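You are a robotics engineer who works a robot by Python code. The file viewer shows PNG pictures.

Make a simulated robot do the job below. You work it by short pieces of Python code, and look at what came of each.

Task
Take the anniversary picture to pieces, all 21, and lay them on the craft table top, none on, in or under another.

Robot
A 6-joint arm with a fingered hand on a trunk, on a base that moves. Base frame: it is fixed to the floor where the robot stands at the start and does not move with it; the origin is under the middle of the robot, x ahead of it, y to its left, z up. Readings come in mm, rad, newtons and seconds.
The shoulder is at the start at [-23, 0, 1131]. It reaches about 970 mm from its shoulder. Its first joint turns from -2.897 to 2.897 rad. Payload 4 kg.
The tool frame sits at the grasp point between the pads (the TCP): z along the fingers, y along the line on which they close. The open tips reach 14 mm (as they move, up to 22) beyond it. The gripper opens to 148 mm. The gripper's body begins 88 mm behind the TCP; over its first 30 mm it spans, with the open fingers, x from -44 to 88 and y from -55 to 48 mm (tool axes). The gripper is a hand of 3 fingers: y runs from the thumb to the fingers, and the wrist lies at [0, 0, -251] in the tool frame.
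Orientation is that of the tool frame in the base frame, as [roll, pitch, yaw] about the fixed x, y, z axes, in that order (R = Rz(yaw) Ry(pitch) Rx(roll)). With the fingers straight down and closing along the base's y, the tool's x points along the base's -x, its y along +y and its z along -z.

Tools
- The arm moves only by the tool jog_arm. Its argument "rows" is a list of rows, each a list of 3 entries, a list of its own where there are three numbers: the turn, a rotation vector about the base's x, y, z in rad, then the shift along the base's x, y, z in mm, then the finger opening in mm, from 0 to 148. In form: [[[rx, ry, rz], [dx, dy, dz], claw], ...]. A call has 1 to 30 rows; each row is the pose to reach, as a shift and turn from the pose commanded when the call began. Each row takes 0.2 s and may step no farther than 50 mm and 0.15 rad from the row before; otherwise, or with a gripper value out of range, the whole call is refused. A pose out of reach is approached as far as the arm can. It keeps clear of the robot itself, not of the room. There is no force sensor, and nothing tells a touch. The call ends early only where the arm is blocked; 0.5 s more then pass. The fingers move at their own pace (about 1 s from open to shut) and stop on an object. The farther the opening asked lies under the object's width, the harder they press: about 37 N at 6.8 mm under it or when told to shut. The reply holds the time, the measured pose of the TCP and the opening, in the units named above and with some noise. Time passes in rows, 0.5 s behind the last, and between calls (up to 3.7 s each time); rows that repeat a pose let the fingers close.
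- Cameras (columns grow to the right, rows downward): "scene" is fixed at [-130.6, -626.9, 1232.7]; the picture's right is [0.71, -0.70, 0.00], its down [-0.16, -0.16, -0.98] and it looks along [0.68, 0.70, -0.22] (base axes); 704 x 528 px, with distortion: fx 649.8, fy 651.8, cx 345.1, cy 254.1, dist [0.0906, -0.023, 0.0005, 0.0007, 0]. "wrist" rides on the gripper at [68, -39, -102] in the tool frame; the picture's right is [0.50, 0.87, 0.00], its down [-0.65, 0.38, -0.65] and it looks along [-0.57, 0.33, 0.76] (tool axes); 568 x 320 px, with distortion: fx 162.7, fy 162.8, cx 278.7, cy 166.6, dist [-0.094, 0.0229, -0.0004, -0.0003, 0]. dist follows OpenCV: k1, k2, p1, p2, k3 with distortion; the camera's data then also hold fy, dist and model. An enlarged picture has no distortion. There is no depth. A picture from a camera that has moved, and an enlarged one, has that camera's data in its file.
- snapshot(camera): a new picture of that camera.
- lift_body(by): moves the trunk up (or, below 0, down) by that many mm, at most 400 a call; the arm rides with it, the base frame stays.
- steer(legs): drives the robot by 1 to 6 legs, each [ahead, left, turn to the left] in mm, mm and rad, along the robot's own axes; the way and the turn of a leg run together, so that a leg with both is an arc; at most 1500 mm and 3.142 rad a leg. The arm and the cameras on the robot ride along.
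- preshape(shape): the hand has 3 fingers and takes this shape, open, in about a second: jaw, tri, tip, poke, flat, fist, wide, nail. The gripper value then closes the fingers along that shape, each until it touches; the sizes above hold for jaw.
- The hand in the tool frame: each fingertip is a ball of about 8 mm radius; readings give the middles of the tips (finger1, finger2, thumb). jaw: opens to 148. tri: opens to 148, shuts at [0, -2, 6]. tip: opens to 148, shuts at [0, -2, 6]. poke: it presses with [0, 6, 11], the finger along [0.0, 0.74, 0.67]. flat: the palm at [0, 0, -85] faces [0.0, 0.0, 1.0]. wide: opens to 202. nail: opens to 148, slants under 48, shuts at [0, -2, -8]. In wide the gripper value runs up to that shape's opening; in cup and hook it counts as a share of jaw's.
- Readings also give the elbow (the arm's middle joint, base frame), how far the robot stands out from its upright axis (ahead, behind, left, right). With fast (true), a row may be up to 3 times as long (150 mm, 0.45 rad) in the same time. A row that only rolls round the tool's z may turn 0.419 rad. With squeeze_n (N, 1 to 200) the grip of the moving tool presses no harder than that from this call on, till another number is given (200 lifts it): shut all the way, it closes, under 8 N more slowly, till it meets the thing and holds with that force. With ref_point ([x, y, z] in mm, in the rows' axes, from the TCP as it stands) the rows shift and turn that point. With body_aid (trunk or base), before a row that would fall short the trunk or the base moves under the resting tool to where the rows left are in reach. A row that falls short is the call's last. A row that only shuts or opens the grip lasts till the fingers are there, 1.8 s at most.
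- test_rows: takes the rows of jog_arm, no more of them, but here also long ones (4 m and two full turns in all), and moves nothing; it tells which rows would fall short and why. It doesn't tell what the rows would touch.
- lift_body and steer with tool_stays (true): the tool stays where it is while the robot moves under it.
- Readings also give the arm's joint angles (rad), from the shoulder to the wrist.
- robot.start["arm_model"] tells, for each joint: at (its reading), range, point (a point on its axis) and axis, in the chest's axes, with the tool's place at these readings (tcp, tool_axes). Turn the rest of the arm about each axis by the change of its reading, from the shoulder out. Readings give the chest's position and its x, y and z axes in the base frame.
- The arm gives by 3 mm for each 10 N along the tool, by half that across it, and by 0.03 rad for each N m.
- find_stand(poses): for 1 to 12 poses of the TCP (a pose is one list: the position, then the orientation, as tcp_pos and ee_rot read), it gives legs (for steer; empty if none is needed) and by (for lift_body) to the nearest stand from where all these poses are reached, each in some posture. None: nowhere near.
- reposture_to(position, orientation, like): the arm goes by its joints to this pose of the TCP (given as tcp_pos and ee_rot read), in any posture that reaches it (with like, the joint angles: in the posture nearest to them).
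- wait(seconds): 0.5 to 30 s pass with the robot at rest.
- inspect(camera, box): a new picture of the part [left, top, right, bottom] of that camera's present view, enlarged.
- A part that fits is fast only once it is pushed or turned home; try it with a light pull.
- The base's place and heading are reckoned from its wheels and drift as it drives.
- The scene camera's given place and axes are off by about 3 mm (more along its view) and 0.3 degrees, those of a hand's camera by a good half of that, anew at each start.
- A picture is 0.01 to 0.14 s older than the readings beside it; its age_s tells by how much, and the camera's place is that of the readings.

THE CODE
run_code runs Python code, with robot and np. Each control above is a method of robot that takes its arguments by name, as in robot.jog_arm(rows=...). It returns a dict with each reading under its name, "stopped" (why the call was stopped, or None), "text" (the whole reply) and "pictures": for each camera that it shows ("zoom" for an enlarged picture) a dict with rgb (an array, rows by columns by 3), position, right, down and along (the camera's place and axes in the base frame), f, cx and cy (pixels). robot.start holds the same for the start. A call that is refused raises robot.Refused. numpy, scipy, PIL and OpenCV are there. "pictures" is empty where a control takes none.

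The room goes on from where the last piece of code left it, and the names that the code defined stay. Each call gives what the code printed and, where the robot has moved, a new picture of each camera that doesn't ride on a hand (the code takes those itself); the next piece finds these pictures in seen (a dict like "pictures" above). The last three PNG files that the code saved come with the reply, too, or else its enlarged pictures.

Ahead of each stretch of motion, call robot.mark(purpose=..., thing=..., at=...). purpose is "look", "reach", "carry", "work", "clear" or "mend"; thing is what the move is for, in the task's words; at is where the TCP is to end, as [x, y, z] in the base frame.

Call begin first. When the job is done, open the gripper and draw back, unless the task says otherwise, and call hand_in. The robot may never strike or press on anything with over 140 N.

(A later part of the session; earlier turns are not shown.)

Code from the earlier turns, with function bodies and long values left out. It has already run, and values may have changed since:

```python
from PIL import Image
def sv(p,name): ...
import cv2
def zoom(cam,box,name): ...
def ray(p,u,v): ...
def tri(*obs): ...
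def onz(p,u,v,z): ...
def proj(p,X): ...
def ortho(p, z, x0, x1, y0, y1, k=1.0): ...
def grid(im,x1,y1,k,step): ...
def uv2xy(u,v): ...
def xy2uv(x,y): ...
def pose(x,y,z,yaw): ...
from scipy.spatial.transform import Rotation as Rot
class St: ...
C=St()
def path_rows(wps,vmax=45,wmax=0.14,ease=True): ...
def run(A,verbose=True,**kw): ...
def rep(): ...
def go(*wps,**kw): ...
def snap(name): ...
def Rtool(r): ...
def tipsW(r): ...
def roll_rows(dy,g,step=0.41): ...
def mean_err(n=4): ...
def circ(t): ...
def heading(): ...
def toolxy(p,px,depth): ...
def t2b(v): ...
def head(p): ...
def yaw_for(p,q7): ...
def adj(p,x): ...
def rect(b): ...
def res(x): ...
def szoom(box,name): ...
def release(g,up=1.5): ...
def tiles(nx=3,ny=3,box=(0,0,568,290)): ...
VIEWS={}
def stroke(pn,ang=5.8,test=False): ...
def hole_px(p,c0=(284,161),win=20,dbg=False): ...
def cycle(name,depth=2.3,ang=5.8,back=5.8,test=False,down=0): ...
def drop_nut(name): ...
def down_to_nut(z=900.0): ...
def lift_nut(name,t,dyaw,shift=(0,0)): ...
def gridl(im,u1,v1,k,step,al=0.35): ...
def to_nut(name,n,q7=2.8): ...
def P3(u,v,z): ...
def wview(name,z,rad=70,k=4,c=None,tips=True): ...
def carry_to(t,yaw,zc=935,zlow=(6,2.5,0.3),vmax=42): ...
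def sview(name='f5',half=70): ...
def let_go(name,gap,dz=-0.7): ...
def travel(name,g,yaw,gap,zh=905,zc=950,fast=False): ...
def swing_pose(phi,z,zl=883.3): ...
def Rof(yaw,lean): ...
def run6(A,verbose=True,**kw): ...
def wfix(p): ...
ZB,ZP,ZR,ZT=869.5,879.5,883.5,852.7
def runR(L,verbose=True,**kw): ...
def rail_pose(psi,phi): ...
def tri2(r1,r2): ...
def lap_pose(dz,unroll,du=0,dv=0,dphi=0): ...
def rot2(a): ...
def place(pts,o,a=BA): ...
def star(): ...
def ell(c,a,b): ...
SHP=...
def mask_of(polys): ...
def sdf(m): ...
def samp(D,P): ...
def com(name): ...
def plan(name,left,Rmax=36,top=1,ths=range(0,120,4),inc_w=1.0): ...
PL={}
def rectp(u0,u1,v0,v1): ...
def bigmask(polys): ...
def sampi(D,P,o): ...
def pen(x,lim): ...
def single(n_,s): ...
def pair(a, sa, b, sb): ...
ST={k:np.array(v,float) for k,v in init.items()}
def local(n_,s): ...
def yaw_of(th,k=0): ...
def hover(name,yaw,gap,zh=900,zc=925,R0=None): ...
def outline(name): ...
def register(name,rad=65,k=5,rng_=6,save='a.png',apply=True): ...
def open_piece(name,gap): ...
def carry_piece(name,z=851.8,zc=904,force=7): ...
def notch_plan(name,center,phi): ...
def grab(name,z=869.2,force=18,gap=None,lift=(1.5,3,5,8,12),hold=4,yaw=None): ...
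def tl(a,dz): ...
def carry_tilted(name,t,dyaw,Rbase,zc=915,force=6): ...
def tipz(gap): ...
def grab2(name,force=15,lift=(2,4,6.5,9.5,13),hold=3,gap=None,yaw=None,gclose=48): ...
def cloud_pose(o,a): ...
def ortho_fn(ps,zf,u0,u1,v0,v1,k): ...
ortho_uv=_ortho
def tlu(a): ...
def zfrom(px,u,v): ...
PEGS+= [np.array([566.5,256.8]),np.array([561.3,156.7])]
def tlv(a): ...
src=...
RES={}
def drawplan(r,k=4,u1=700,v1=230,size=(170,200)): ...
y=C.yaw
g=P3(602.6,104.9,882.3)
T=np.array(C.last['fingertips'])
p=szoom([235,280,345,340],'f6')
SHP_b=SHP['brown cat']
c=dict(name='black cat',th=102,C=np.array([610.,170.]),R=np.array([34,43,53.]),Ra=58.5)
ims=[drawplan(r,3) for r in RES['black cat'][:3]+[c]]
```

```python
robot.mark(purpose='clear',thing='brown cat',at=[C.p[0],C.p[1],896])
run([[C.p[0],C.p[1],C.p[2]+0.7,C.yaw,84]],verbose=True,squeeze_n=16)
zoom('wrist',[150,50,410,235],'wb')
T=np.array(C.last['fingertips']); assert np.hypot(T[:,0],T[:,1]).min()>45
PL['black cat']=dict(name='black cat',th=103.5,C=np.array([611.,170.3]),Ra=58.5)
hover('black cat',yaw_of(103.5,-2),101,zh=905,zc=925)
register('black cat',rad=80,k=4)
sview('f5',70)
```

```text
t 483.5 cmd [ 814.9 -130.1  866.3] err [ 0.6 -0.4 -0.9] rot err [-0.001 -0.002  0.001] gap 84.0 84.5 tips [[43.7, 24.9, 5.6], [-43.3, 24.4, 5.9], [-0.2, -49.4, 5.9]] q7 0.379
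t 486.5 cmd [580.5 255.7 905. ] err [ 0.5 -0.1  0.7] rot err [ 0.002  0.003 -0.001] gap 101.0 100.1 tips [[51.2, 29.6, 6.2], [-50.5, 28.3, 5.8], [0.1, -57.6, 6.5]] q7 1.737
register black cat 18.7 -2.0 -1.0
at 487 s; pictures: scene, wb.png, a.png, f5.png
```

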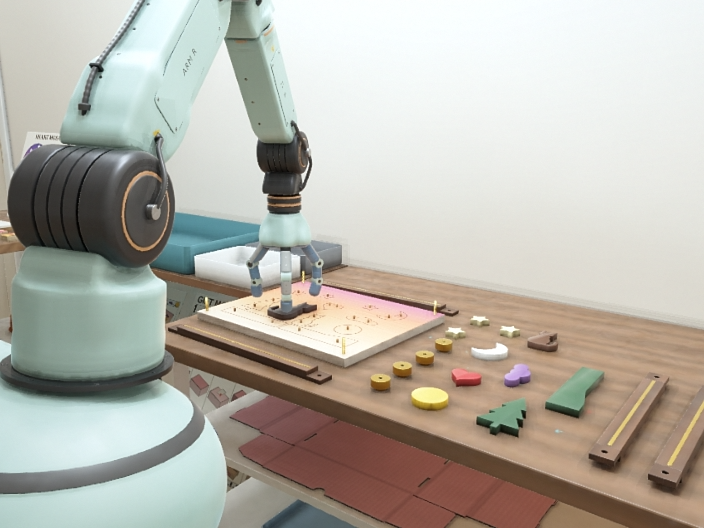

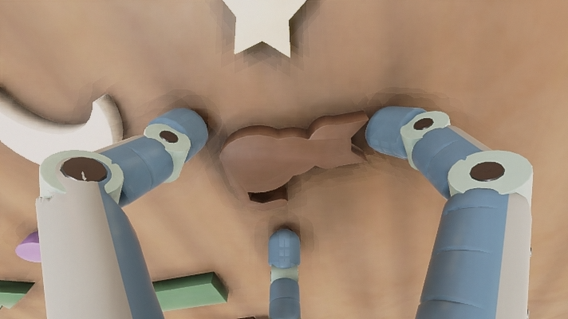

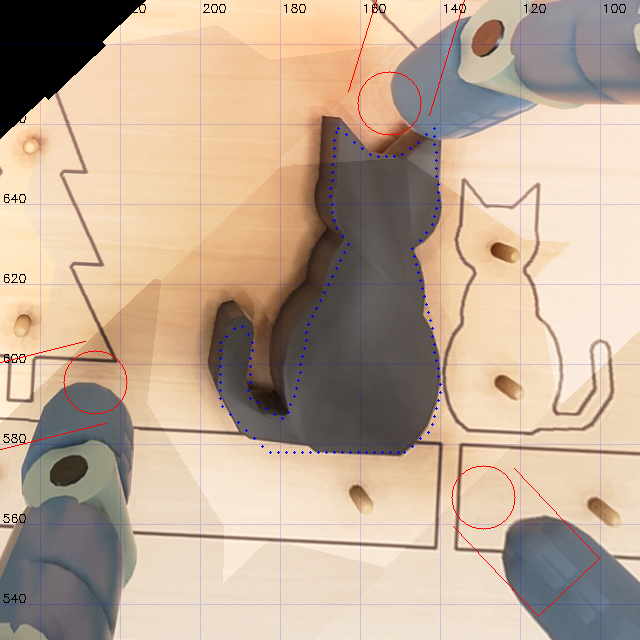

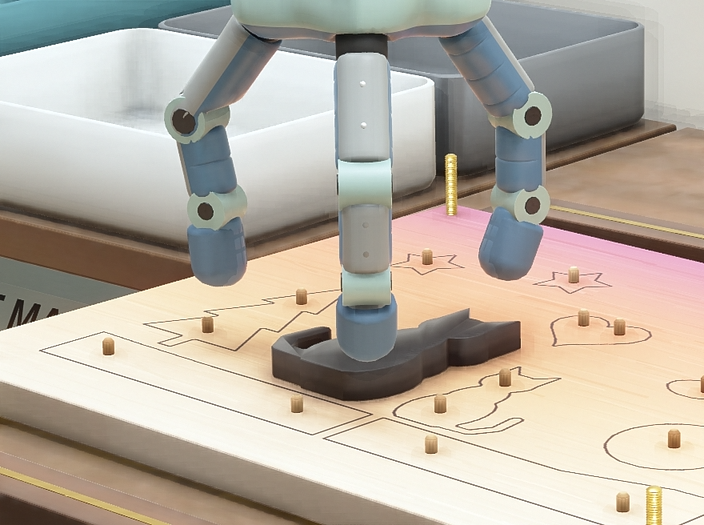

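```python
g=P3(610.0,169.0,882.3); y=C.yaw
robot.mark(purpose='reach',thing='black cat',at=g.tolist())
run([[g[0],g[1],z_,y,101] for z_ in (899,890,884.5,882.3)])
tz=[round(float(t[2]),1) for t in tipsW(C.last)]; print(tz); assert max(tz)<879
run([[*g,y,0]]*2,squeeze_n=6)
run([[*g,y,0]]*2,squeeze_n=16)
print('tips',[(xy2uv(*t[:2]).round(1),round(float(t[2]),1)) for t in tipsW(C.last)])
zoom('wrist',[160,60,400,245],'wa')
T=np.array(C.last['fingertips']); Rr=np.hypot(T[:,0],T[:,1]); print(Rr); assert 26<Rr.min()<37.5 and Rr.max()>46
robot.mark(purpose='work',thing='black cat',at=[g[0],g[1],g[2]+12])
run([[g[0],g[1],g[2]+k,y,0] for k in (2,4.5,7.5,12)])
print('tips',[(xy2uv(*t[:2]).round(1),round(float(t[2]),1)) for t in tipsW(C.last)])
zoom('wrist',[160,60,400,245],'wb'); sview(half=55)
```

```text
t 487.8 cmd [579.7 254.3 882.3] err [ 1.6 -1.4 -0.1] rot err [-0.001  0.004  0.002] gap 101.0 100.1 tips [[51.2, 29.6, 6.2], [-50.5, 28.3, 5.8], [0.1, -57.6, 6.5]] q7 1.738
[875.8, 876.6, 875.7]
t 493.1 cmd [579.7 254.3 882.3] err [ 1.6 -1.  -1. ] rot err [-0.002  0.004  0.002] gap 0.0 75.4 tips [[43.6, 23.6, 6.4], [-34.6, 19.3, 6.4], [0.3, -45.6, 6.3]] q7 1.74
t 494.0 cmd [579.7 254.3 882.3] err [ 2.  -3.8  0. ] rot err [-0.002  0.002  0.004] gap 0.0 67.8 tips [[41.5, 21.0, 4.9], [-33.9, 17.0, 5.9], [0.4, -37.5, 4.1]] q7 1.737
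tips [(array([656.8, 154.4]), 877.4), (array([582.6, 140.4]), 876.5), (array([603. , 201.5]), 878.1)]
[46.51075145 37.92373927 37.50213327]
Traceback (most recent call last):
  File "code158", line 10, in <module>
    T=np.array(C.last['fingertips']); Rr=np.hypot(T[:,0],T[:,1]); print(Rr); assert 26<Rr.min()<37.5 and Rr.max()>46
                                                                                    ^^^^^^^^^^^^^^^^^^^^^^^^^^^^^^^^
AssertionError
at 494 s; pictures: scene, wa.png
```

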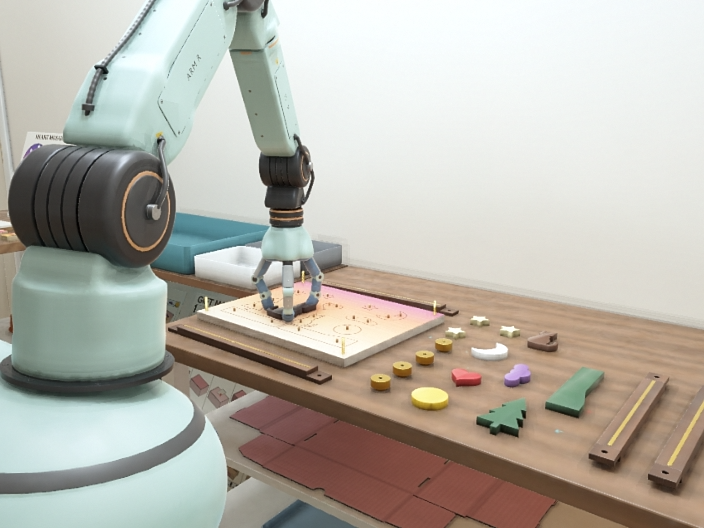

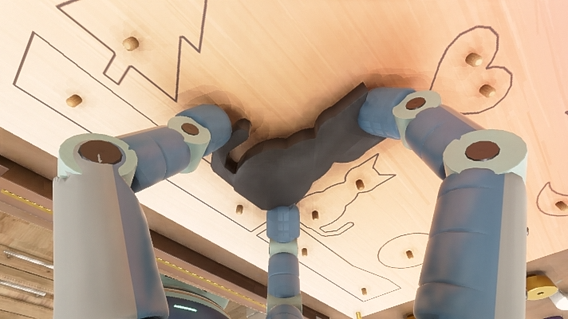

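```python
robot.mark(purpose='work',thing='black cat',at=[g[0],g[1],g[2]+12])
run([[g[0],g[1],g[2]+k,y,0] for k in (2,4.5,7.5,12)])
print('tips',[(xy2uv(*t[:2]).round(1),round(float(t[2]),1)) for t in tipsW(C.last)])
zoom('wrist',[160,60,400,245],'wb'); sview(half=55)
```

```text
t 495.3 cmd [579.7 254.3 894.3] err [ 0.2  0.3 -1.2] rot err [-0.001  0.004  0.002] gap 0.0 43.6 tips [[13.0, 7.0, -0.7], [-7.4, 4.5, -3.0], [0.1, -24.9, 0.5]] q7 1.737
tips [(array([624.6, 165.5]), 893.8), (array([604.2, 163.2]), 896.1), (array([604.5, 193.5]), 892.6)]
at 496 s; pictures: scene, wb.png, f5.png
```

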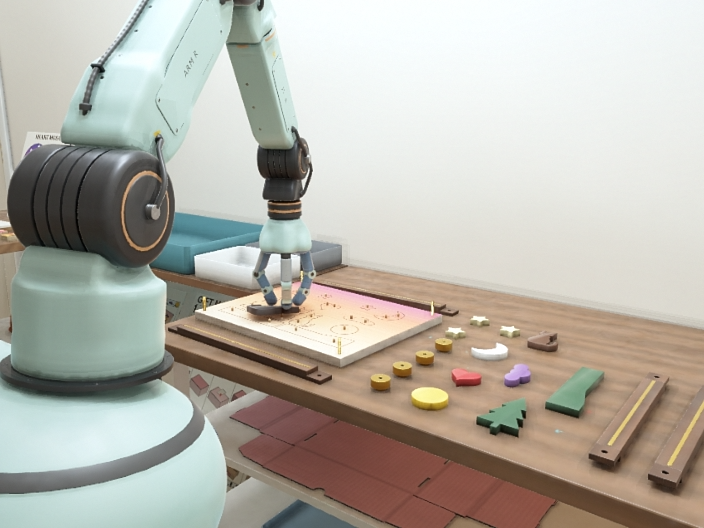

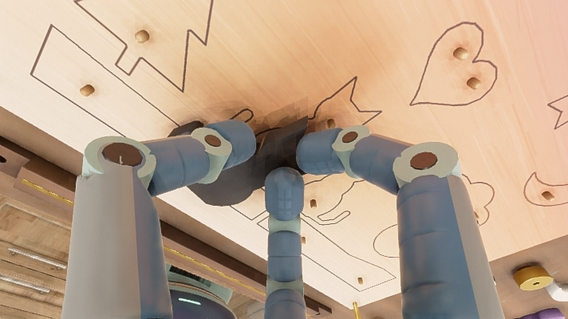

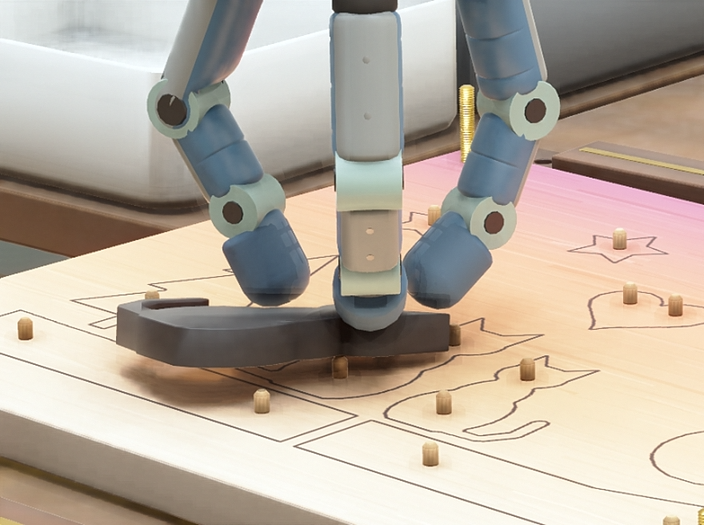

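```python
p=szoom([225,262,345,345],'f5')
p2=szoom([165,255,465,395],'f6')
wview('a',ZP,rad=85,k=4,c=(590,180))
```

```text
at 496 s; pictures: f5.png, f6.png, a.png
```

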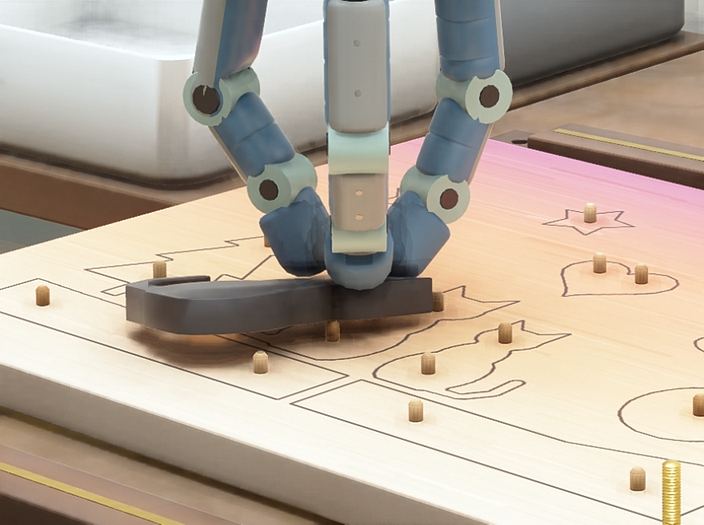

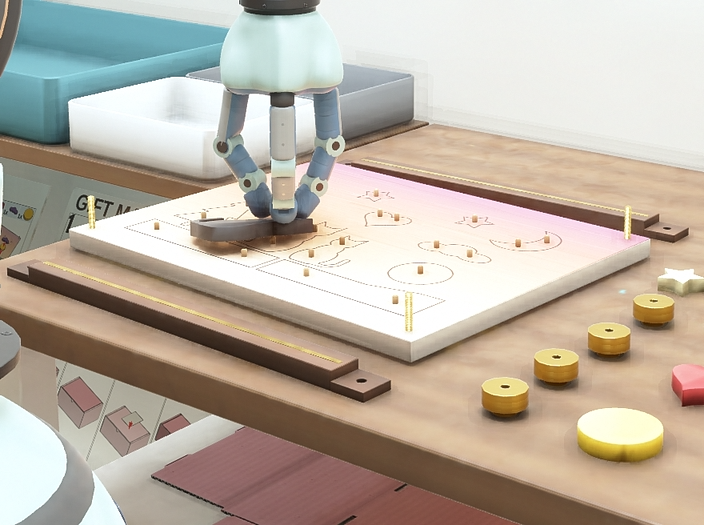

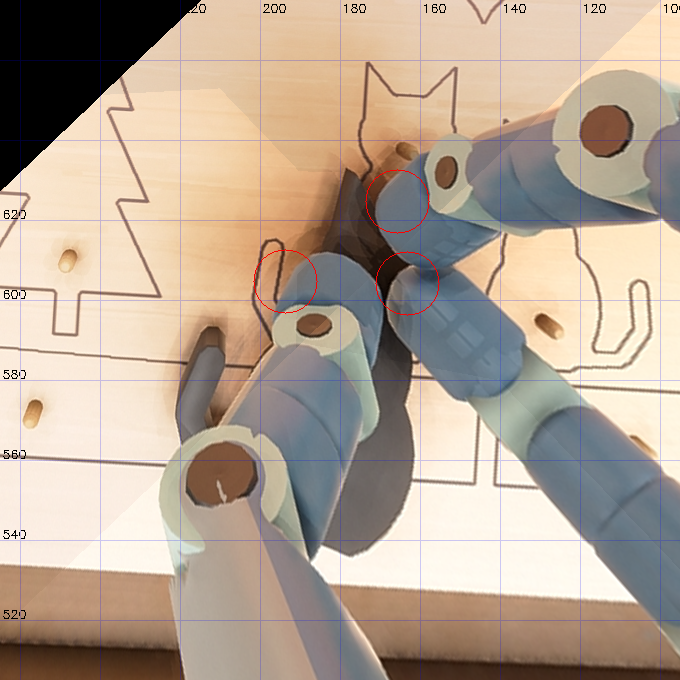

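```python
r=robot.snapshot(camera='wrist'); print(r['text'][:700])
if 'fingertips' in r: print('tips',[(xy2uv(*t[:2]).round(1),round(float(t[2]),1)) for t in tipsW(r)])
p=szoom([240,285,315,330],'f5')
zoom('wrist',[200,90,360,200],'wb')
```

```text
taken
at 496 s; pictures: f5.png, wb.png
```

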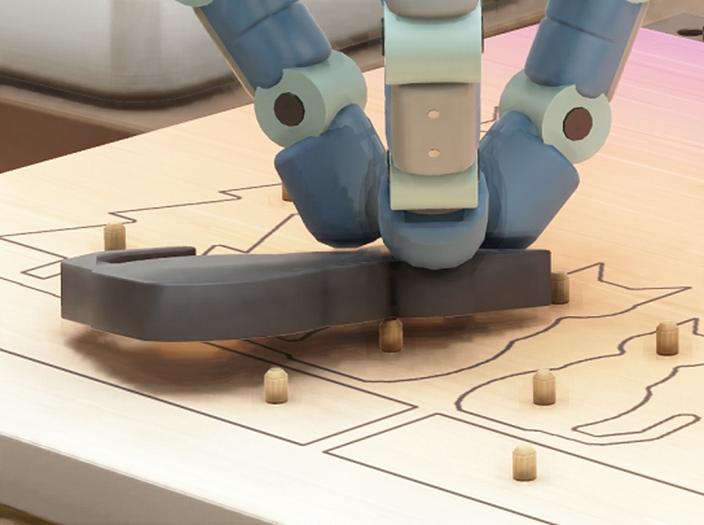

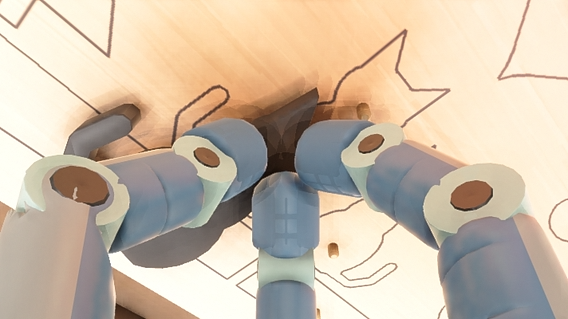

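```python
g2=P3(587,192,912); p0=C.p.copy(); y=C.yaw; y2=y-np.radians(20)
robot.mark(purpose='mend',thing='black cat',at=g2.tolist())
A=[[p0[0],p0[1],p0[2]+k,y,0] for k in (1.5,3.5,6,9,13)]
A+=[[*(p0+(g2-p0)*f)[:2],z_,y+(y2-y)*f,gp] for f,z_,gp in ((.15,911,30),(.5,913,70),(.85,913,100),(1,912,101))]
run(A,squeeze_n=10)
wview('a',ZP,rad=85,k=4,c=(587,190))
p=szoom([225,270,335,345],'f5')
```

```text
t 498.8 cmd [553.6 273.8 912. ] err [ 0.8 -0.4 -0.7] rot err [-0.002  0.     0.   ] gap 101.0 97.3 tips [[48.2, 27.9, 7.5], [-47.3, 28.4, 7.7], [-0.3, -55.3, 5.5]] q7 2.162
at 499 s; pictures: scene, a.png, f5.png
```

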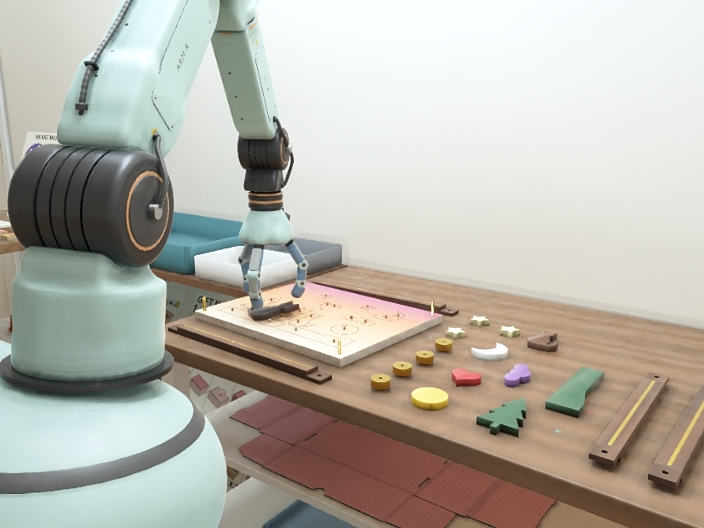

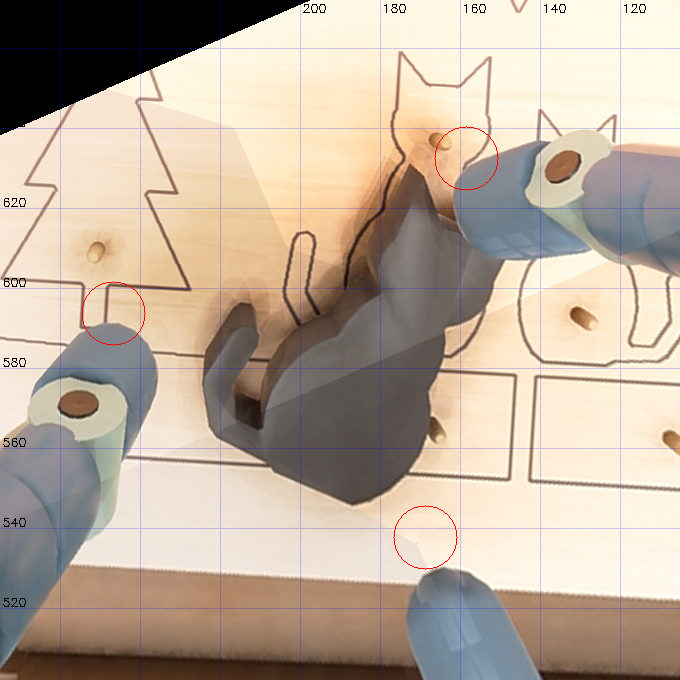

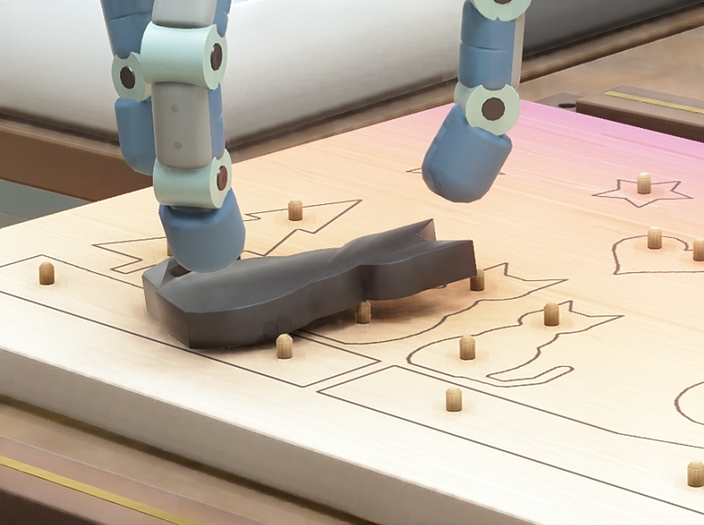

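```python
from scipy.optimize import least_squares
T=VIEWS['a']; cam=T[0]['position']
def tri(px,uv):
    o1,d1=ray(p,*px); Q=P3(*uv,ZP); d2=(Q-cam)/np.linalg.norm(Q-cam); d1=d1/np.linalg.norm(d1)
    t=np.linalg.lstsq(np.c_[d1,-d2],cam-o1,rcond=None)[0]; a=o1+d1*t[0]; b=cam+d2*t[1]
    return np.r_[xy2uv(*b[:2]),b[2]].round(1),round(np.linalg.norm(a-b),1)
print('left ear',tri((431,219),(630.5,170.8)))
print('bottom right',tri((190,311),(546,187)))
print('bottom left',tri((144,271),(563.5,220.5)))
NP=[np.array(xy2uv(*onz(p,*px,869.6)[:2])) for px in [(47,281),(285,354),(363,319),(478,286),(467,355),(552,322),(454,407),(295,217)]]
print(np.round(NP,1))
im=ortho_uv(T,882,530,650,130,250,6); Image.fromarray(gridl(im,650,250,6,10,0.2)).save('a.png')
p5=szoom([240,290,315,330],'f5')
```

```text
left ear (array([632.2, 174.2, 888. ]), np.float64(0.3))
bottom right (array([546.5, 187.2, 880.1]), np.float64(1.2))
bottom left (array([564. , 220.5, 880.2]), np.float64(0.6))
[[563.9 261.3]
 [558.4 161.6]
 [593.7 165.7]
 [636.1 160.5]
 [588.  122. ]
 [623.9 122.4]
 [554.1  96.5]
 [653.7 249.5]]
at 499 s; pictures: a.png, f5.png
```

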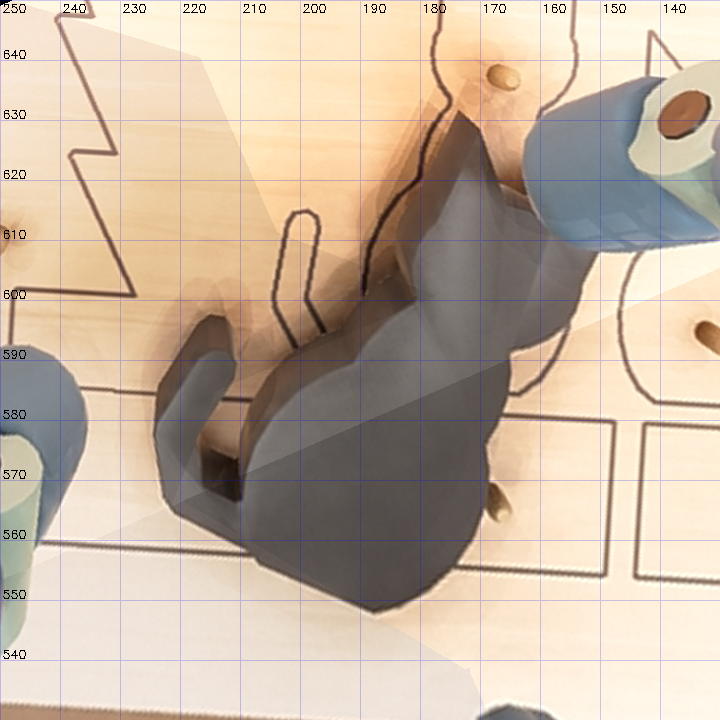

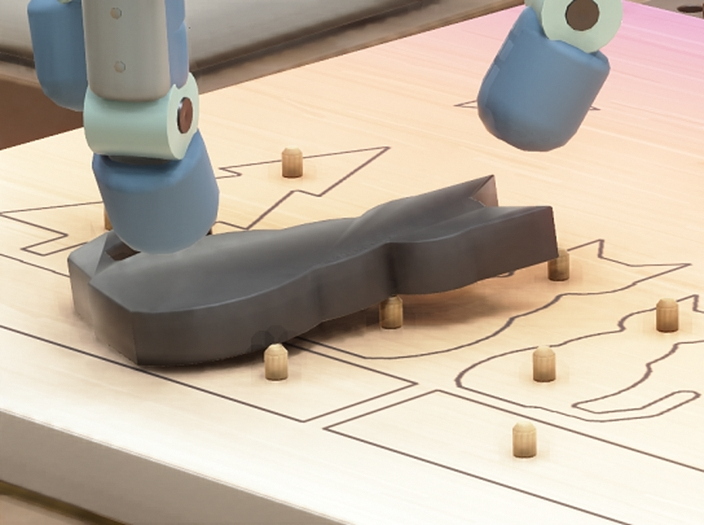

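```python
ax=np.array([np.cos(np.radians(-25)),np.sin(np.radians(-25))])
def ztop(U,V): return 880.0+0.098*((U-547)*ax[0]+(V-187)*ax[1])
def ortho_t(ps,u0,u1,v0,v1,k):
    us=np.arange(u1,u0,-1/k); vs=np.arange(v1,v0,-1/k); U,V=np.meshgrid(us,vs,indexing='ij')
    X,Y=uv2xy(U,V); P=np.c_[X.ravel(),Y.ravel(),ztop(U,V).ravel()]
    out=np.zeros(U.shape+(3,),np.uint8); best=np.full(U.shape,-1.0)
    for q in ps:
        uv=proj(q,P).reshape(U.shape+(2,)).astype(np.float32); h,w=q['rgb'].shape[:2]
        m=np.minimum(np.minimum(uv[...,0],w-1-uv[...,0]),np.minimum(uv[...,1],h-1-uv[...,1]))
        im=cv2.remap(q['rgb'],uv[...,0],uv[...,1],cv2.INTER_CUBIC); sel=(m>0)&(m>best); out[sel]=im[sel]; best[sel]=m[sel]
    return out
TT=[wfix(robot.inspect(camera='wrist',box=[215.,95.,365.,200.])['pictures']['zoom'])]
dp=0.5*(C.p-np.array(C.last['tcp_pos']))
for q in TT: q['position']=q['position']+dp*[1,1,0.6]
im=ortho_t(TT,530,650,130,250,7); im=(255*(im/255.)**0.7).astype(np.uint8); Image.fromarray(gridl(im,650,250,7,10,0.2)).save('a.png')
```

```text
at 499 s; pictures: a.png
```

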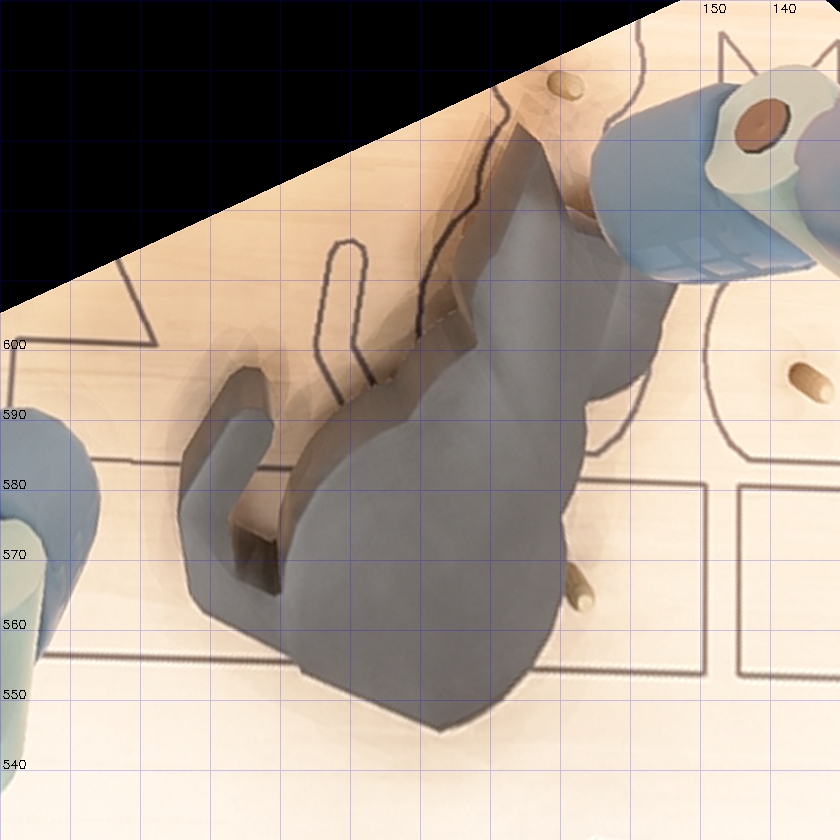

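```python
pts=np.array([(440,730),(490,709),(532,667),(557,620),(566,560),(561,515),(578,480),(586,440),(583,403),(615,395),(645,372),(660,335),(676,283),(695,208),(610,237),(570,222),(535,135),(505,200),(478,262),(470,305),(478,347),(440,375),(408,420),(350,450),(308,490),(285,545),(280,595),(250,587),(235,560),(229,510),(243,475),(272,430),(262,410),(235,418),(183,505),(185,570),(200,610),(300,660),(302,672)],float)
SHP['black cat']=[np.c_[650-pts[:,1]/7,250-pts[:,0]/7]]
SHP['pegs']=[ell(q+[1,1],2.5,2.5) for i,q in enumerate(NP) if i!=2]+[ell(np.array([606,252.]),2.5,2.5)]
SHP['brown cat']=[]
exec(src.replace('def plan2(','def plan3(').replace('*0.1+0.3*','*0.1+1.2*'))
RES['black cat']=plan3('black cat',['pegs'],Rmax=58,top=10,ths=range(0,120,3))
for r in RES['black cat']: print(r)
print(com('black cat'))
ims=[drawplan(r,3,u1=670,v1=280) for r in RES['black cat'][:4]]
Image.fromarray(np.vstack([np.hstack(ims[:2]),np.hstack(ims[2:])])).save('a.png')
```

```text
{'name': 'black cat', 'cost': np.float64(37.4), 'th': 45, 'C': array([573.8, 194.1]), 'R': array([33.5, 30.5, 35.5]), 'Ra': np.float64(40.0), 'inc': array([26.,  8., 25.]), 'clr': np.float64(11.6), 'own': np.float64(3.2), 'marg': np.float64(7.3)}
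{'name': 'black cat', 'cost': np.float64(37.9), 'th': 42, 'C': array([574.8, 197.1]), 'R': array([31. , 30.5, 38. ]), 'Ra': np.float64(42.5), 'inc': array([23.,  6., 22.]), 'clr': np.float64(10.1), 'own': np.float64(3.2), 'marg': np.float64(7.2)}
{'name': 'black cat', 'cost': np.float64(40.7), 'th': 39, 'C': array([574.8, 198.1]), 'R': array([30. , 30. , 38.5]), 'Ra': np.float64(43.0), 'inc': array([24.,  9., 22.]), 'clr': np.float64(9.4), 'own': np.float64(3.5), 'marg': np.float64(6.3)}
{'name': 'black cat', 'cost': np.float64(40.9), 'th': 48, 'C': array([572.8, 192.1]), 'R': array([36.5, 31. , 34. ]), 'Ra': np.float64(41.0), 'inc': array([24., 10., 28.]), 'clr': np.float64(11.9), 'own': np.float64(3.5), 'marg': np.float64(7.2)}
{'name': 'black cat', 'cost': np.float64(42.0), 'th': 36, 'C': array([578.8, 186.1]), 'R': array([20., 38., 26.]), 'Ra': np.float64(42.5), 'inc': array([ 7.,  1., 18.]), 'clr': np.float64(9.4), 'own': np.float64(3.4), 'marg': np.float64(8.1)}
{'name': 'black cat', 'cost': np.float64(42.7), 'th': 33, 'C': array([574.8, 187.1]), 'R': array([23., 34., 25.]), 'Ra': np.float64(38.5), 'inc': array([ 7.,  4., 20.]), 'clr': np.float64(4.6), 'own': np.float64(3.3), 'marg': np.float64(4.8)}
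{'name': 'black cat', 'cost': np.float64(43.2), 'th': 30, 'C': array([576.8, 184.1]), 'R': array([23. , 37.5, 22.5]), 'Ra': np.float64(42.0), 'inc': array([20.,  7., 21.]), 'clr': np.float64(5.3), 'own': np.float64(3.5), 'marg': np.float64(7.6)}
{'name': 'black cat', 'cost': np.float64(43.5), 'th': 27, 'C': array([577.8, 189.1]), 'R': array([19. , 36.5, 27. ]), 'Ra': np.float64(41.0), 'inc': array([14.,  7., 15.]), 'clr': np.float64(4.9), 'own': np.float64(3.5), 'marg': np.float64(5.7)}
{'name': 'black cat', 'cost': np.float64(43.7), 'th': 24, 'C': array([579.8, 192.1]), 'R': array([16. , 36. , 30.5]), 'Ra': np.float64(40.5), 'inc': array([11.,  5., 14.]), 'clr': np.float64(5.1), 'own': np.float64(3.3), 'marg': np.float64(5.5)}
{'name': 'black cat', 'cost': np.float64(47.0), 'th': 21, 'C': array([581.8, 194.1]), 'R': array([13.5, 37. , 32.5]), 'Ra': np.float64(41.5), 'inc': array([12., 12., 11.]), 'clr': np.float64(5.0), 'own': np.float64(3.2), 'marg': np.float64(5.4)}
[581.79238903 185.09525624]
at 499 s; pictures: a.png
```

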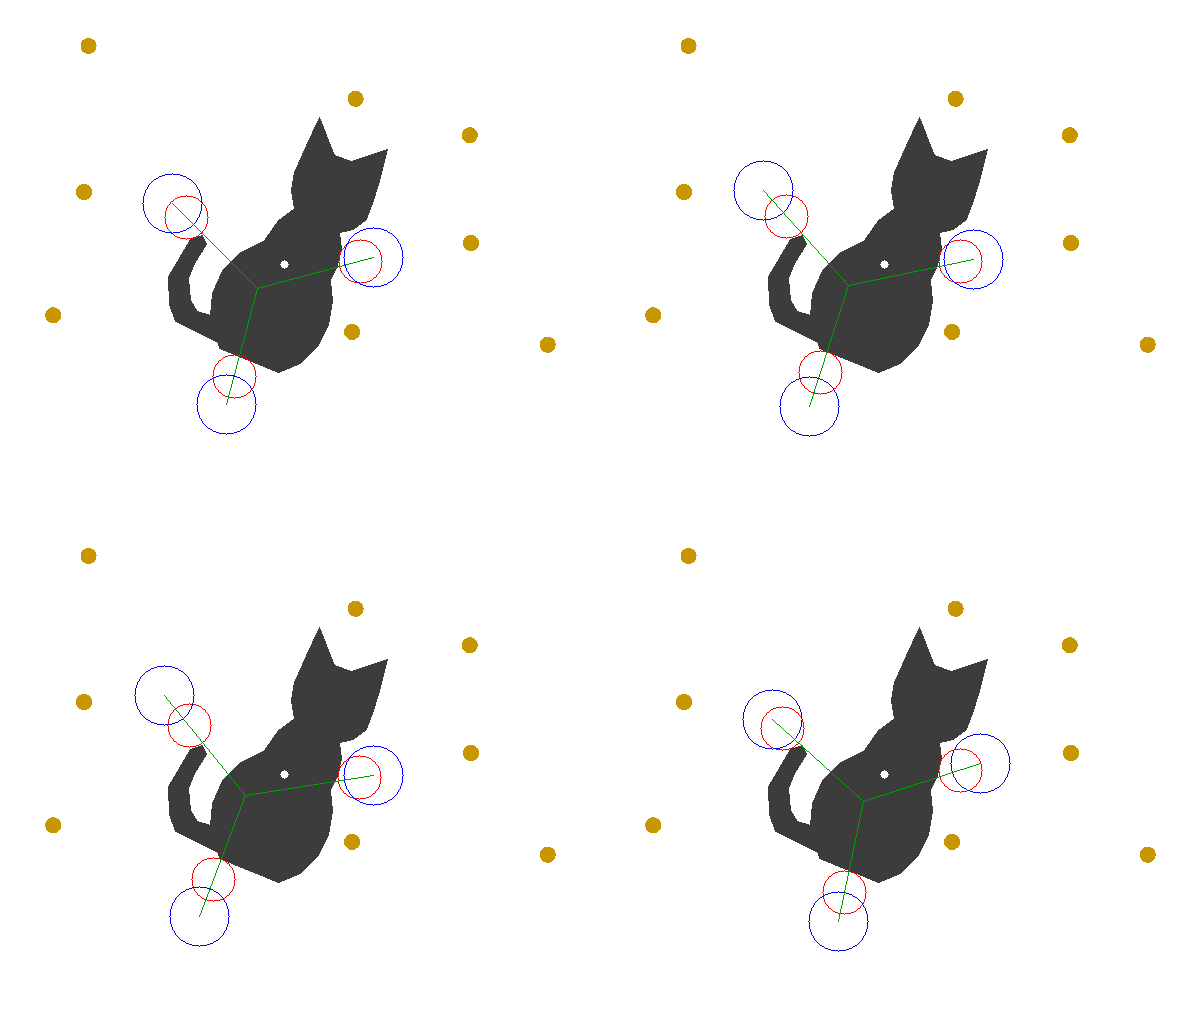

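```python
g=P3(574.6,185.9,883.7); y0=C.yaw; y=yaw_of(26,-1); p0=C.p.copy()
robot.mark(purpose='mend',thing='black cat',at=g.tolist())
axw=np.r_[uv2xy(*ax),0]; NAX=np.cross(axw,[0,0,1.])
def tlc(a): return Rot.from_rotvec(np.radians(a)*NAX)   # a>0: head side up
print((tlc(5).apply(axw)).round(3))
C.R=Rof(y0,0); R0=Rof(y,0)
L=[]
for f in (0.12,0.36,0.64,0.88,1.0):
    L.append(([*(p0+(g-p0)*f)[:2],912-5*f],Rof(y0+(y-y0)*f,0),101+(67-101)*min(1,f*1.5)))
runR(L+[([g[0],g[1],z_],tlc(a)*R0,67) for z_,a in ((900,1.2),(892,2.3),(886,2.5),(883.7,2.5))],squeeze_n=12); C.yaw=y
print('tips',[(xy2uv(*t[:2]).round(1),round(float(t[2]),1)) for t in tipsW(C.last)])
zoom('wrist',[160,60,400,245],'wa'); sview(half=50)
wview('a',882,rad=65,k=5)
```

```text
[ 0.954 -0.288  0.087]
Traceback (most recent call last):
  File "code166", line 11, in <module>
    runR(L+[([g[0],g[1],z_],tlc(a)*R0,67) for z_,a in ((900,1.2),(892,2.3),(886,2.5),(883.7,2.5))],squeeze_n=12); C.yaw=y
    ~~~~^^^^^^^^^^^^^^^^^^^^^^^^^^^^^^^^^^^^^^^^^^^^^^^^^^^^^^^^^^^^^^^^^^^^^^^^^^^^^^^^^^^^^^^^^^^^^^^^^^^^^^^^
  File "code85", line 5, in runR
    r=robot.jog_arm(rows=rows,**kw); C.p=np.array(L[-1][0],float); C.R=L[-1][1]; C.g=L[-1][2]; C.last=r
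Refused: row 2 steps farther than a row can; nothing moved
at 499 s; pictures: scene
```

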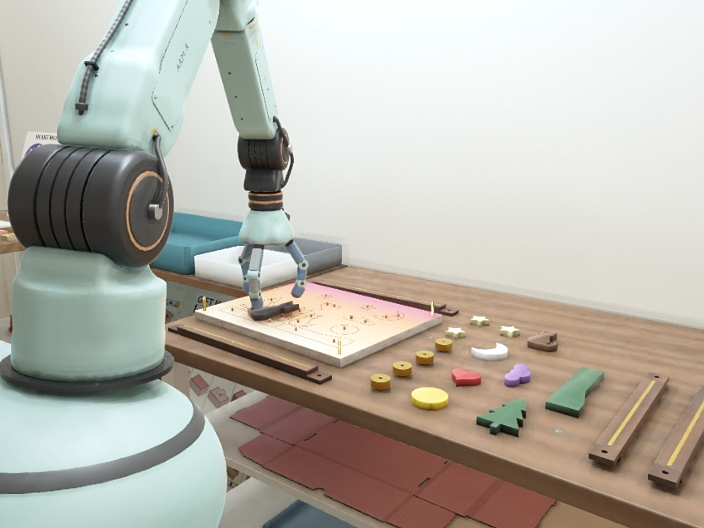

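```python
L=[]
for f in (0.08,0.21,0.34,0.47,0.60,0.73,0.86,0.96):
    L.append(([*(p0+(g-p0)*f)[:2],912-6*f],Rof(y0+(y-y0)*f,0),101+(67-101)*min(1,f*1.5)))
runR(L+[([g[0],g[1],z_],tlc(a)*R0,67) for z_,a in ((901,1.0),(893,2.2),(886,2.5),(883.7,2.5))],squeeze_n=12); C.yaw=y
print('tips',[(xy2uv(*t[:2]).round(1),round(float(t[2]),1)) for t in tipsW(C.last)])
zoom('wrist',[160,60,400,245],'wa'); sview(half=50)
wview('a',882,rad=65,k=5)
```

```text
t 501.4 cmd [542.2 266.  883.7] err [-0.1 -1.3  0.3] rot [ 0.002  0.004 -0.001] gap 67 66.4 tips [[36.1, 19.2, 6.2], [-36.2, 20.9, 5.0], [-0.1, -40.9, 5.8]] q [-0.421, 0.492, 0.0, 2.021, -0.171, 0.494, 1.159]
tips [(array([610.6, 203.8]), 878.8), (array([571.5, 142.9]), 879.6), (array([540.6, 207.4]), 876.6)]
at 501 s; pictures: scene, wa.png, f5.png, a.png
```

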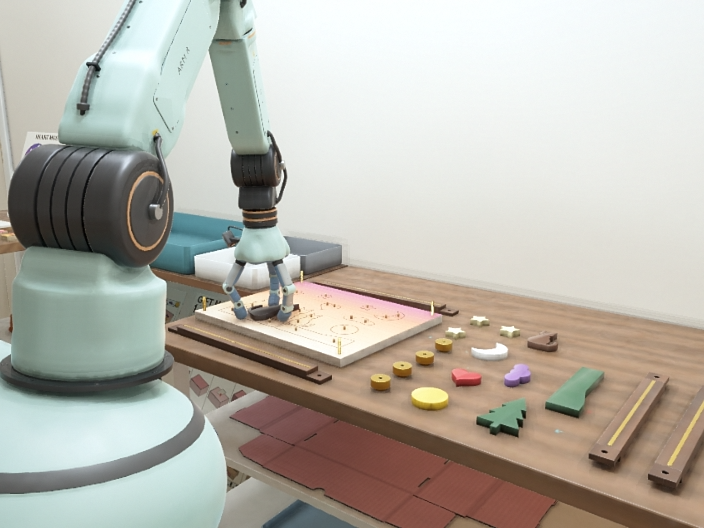

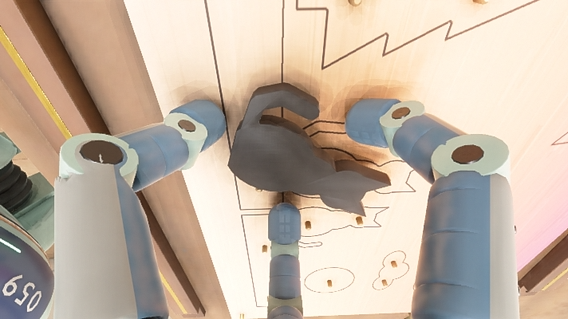

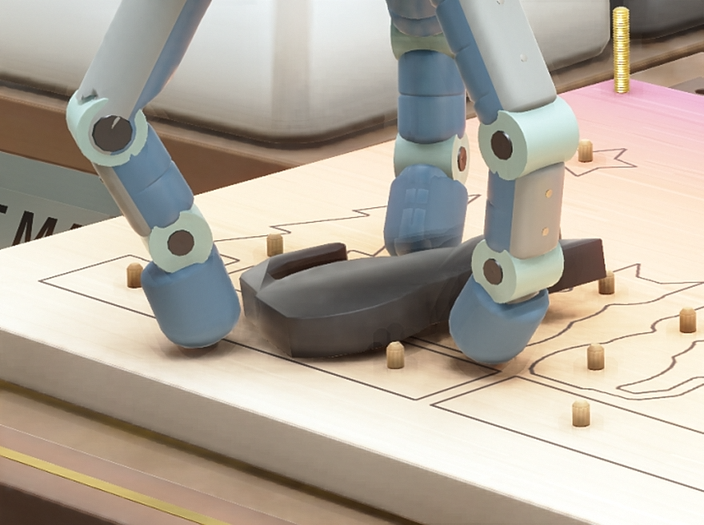

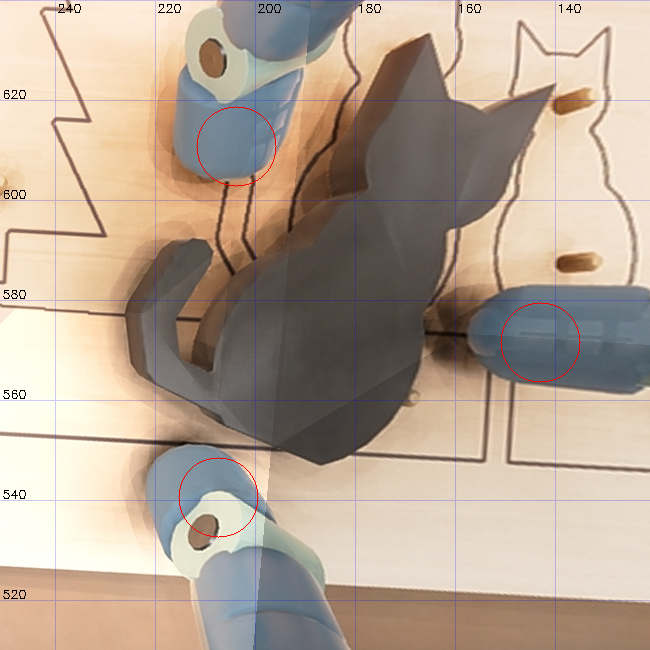

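```python
Rg=C.R; gz=C.p.copy()
runR([(gz,Rg,0)]*3,squeeze_n=5)
print('tips',[(xy2uv(*t[:2]).round(1),round(float(t[2]),1)) for t in tipsW(C.last)])
zoom('wrist',[160,60,400,245],'wa'); sview(half=50)
wview('a',882,rad=65,k=5)
```

```text
t 503.1 cmd [542.2 266.  883.7] err [-0.2 -1.5  0.1] rot [ 0.002  0.004 -0.001] gap 0 36.9 tips [[24.8, 13.6, 6.6], [-22.0, 12.9, 6.2], [-0.5, -26.1, 6.2]] q [-0.421, 0.494, 0.0, 2.021, -0.171, 0.492, 1.159]
tips [(array([599.6, 197.3]), 877.9), (array([572.8, 158.9]), 877.9), (array([552.5, 198.6]), 876.6)]
at 503 s; pictures: scene, wa.png, f5.png, a.png
```

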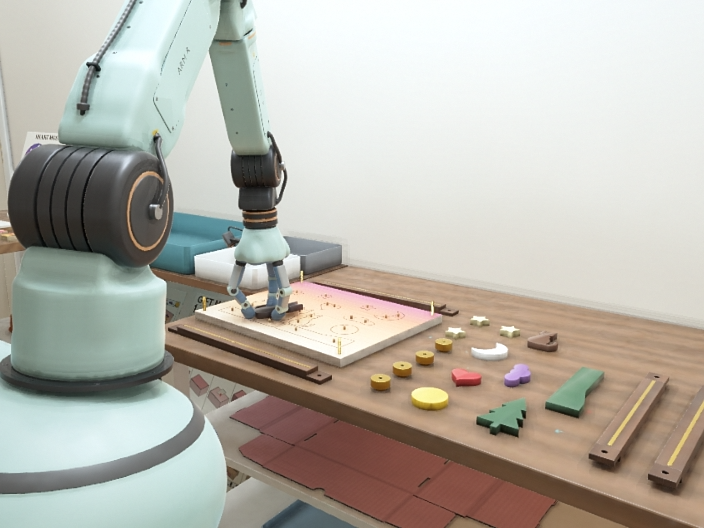

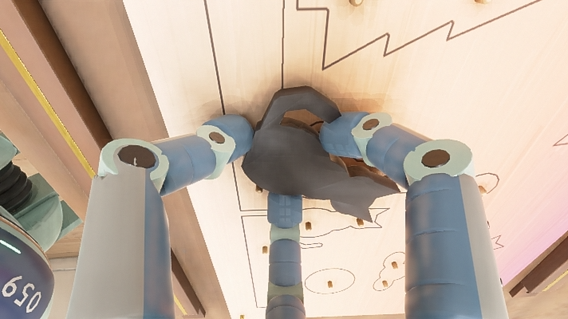

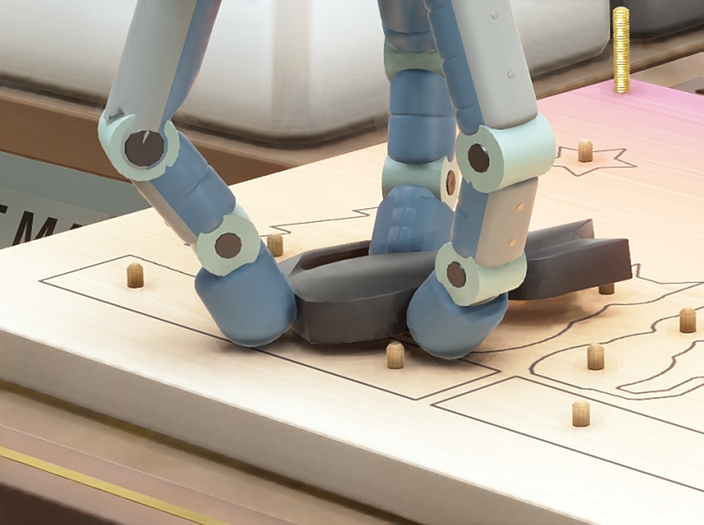

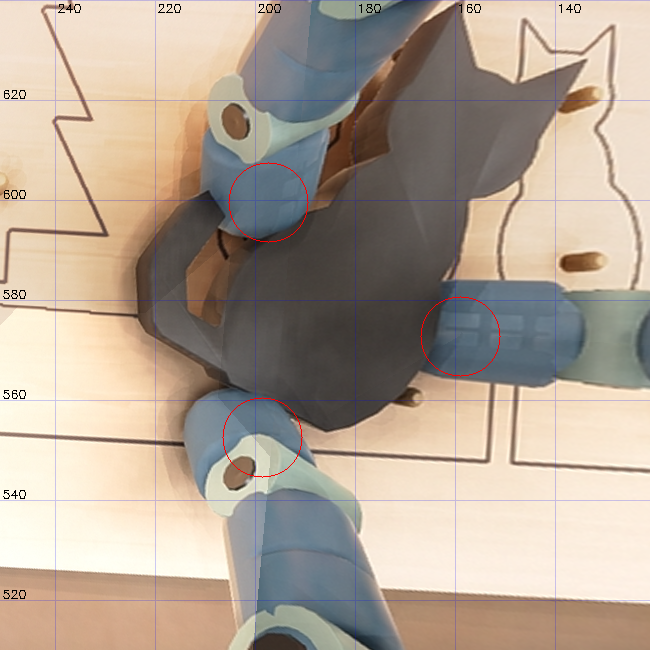

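```python
runR([(gz+[0,0,k],tlc(a)*R0,0) for k,a in ((2.5,2.5),(7,2),(13,0),(19,-2.5))])
print('tips',[(xy2uv(*t[:2]).round(1),round(float(t[2]),1)) for t in tipsW(C.last)])
zoom('wrist',[160,60,400,245],'wa'); p=sview(half=50)
wview('a',900,rad=70,k=5)
```

```text
t 504.2 cmd [542.2 266.  902.7] err [-0.5 -1.8 -2.2] rot [-0.004  0.001  0.004] gap 0 37.3 tips [[24.8, 13.6, 6.6], [-22.0, 12.9, 6.2], [-0.5, -26.1, 6.2]] q [-0.389, 0.476, 0.0, 1.97, -0.031, 0.611, 1.004]
tips [(array([598.6, 197.4]), 893.1), (array([572.1, 158.9]), 894.0), (array([551.6, 198.4]), 895.4)]
at 504 s; pictures: scene, wa.png, f5.png, a.png
```

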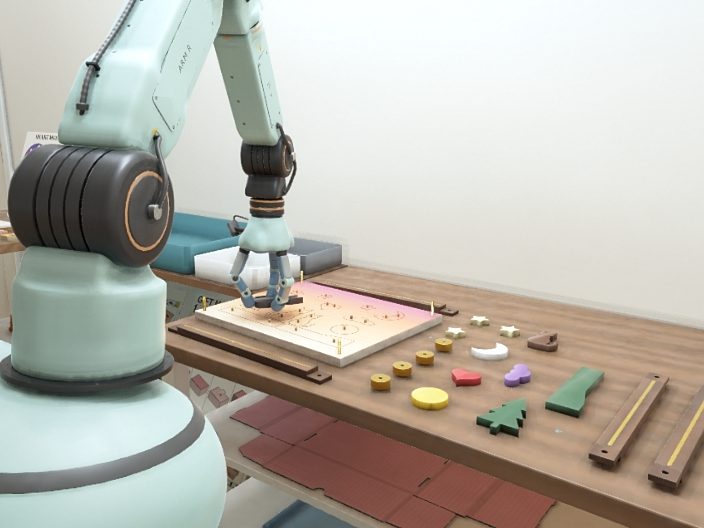

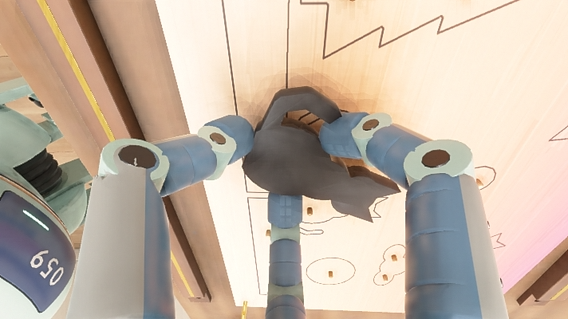

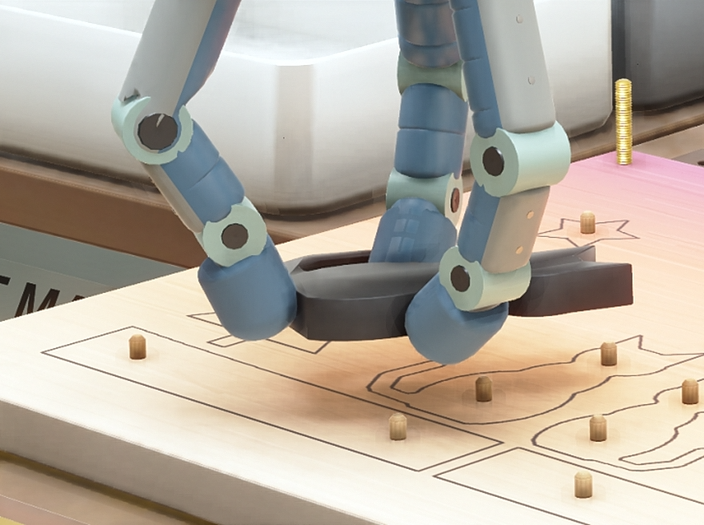

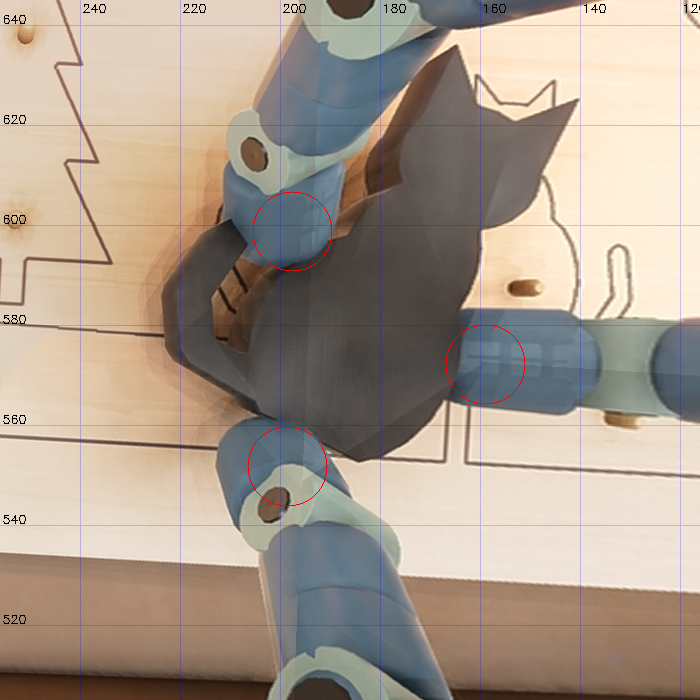

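```python
carry_tilted('black cat',P3(756,-323,866.0),0.0,tlc(-3.0)*R0,zc=914,force=5)
```

```text
t 508.2 cmd [ 794.3 -211.9  866. ] err [ 2.  -0.6  0. ] rot [0.004 0.    0.002] gap 0 37.9 tips [[24.1, 13.3, 4.7], [-22.0, 12.9, 6.2], [-0.5, -26.1, 6.2]] q [0.506, 1.126, 0.0, 0.744, 0.063, 1.216, 0.065]
tips z [860.5, 859.2, 861.2]
at 508 s; pictures: scene, wb.png, f5.png
```

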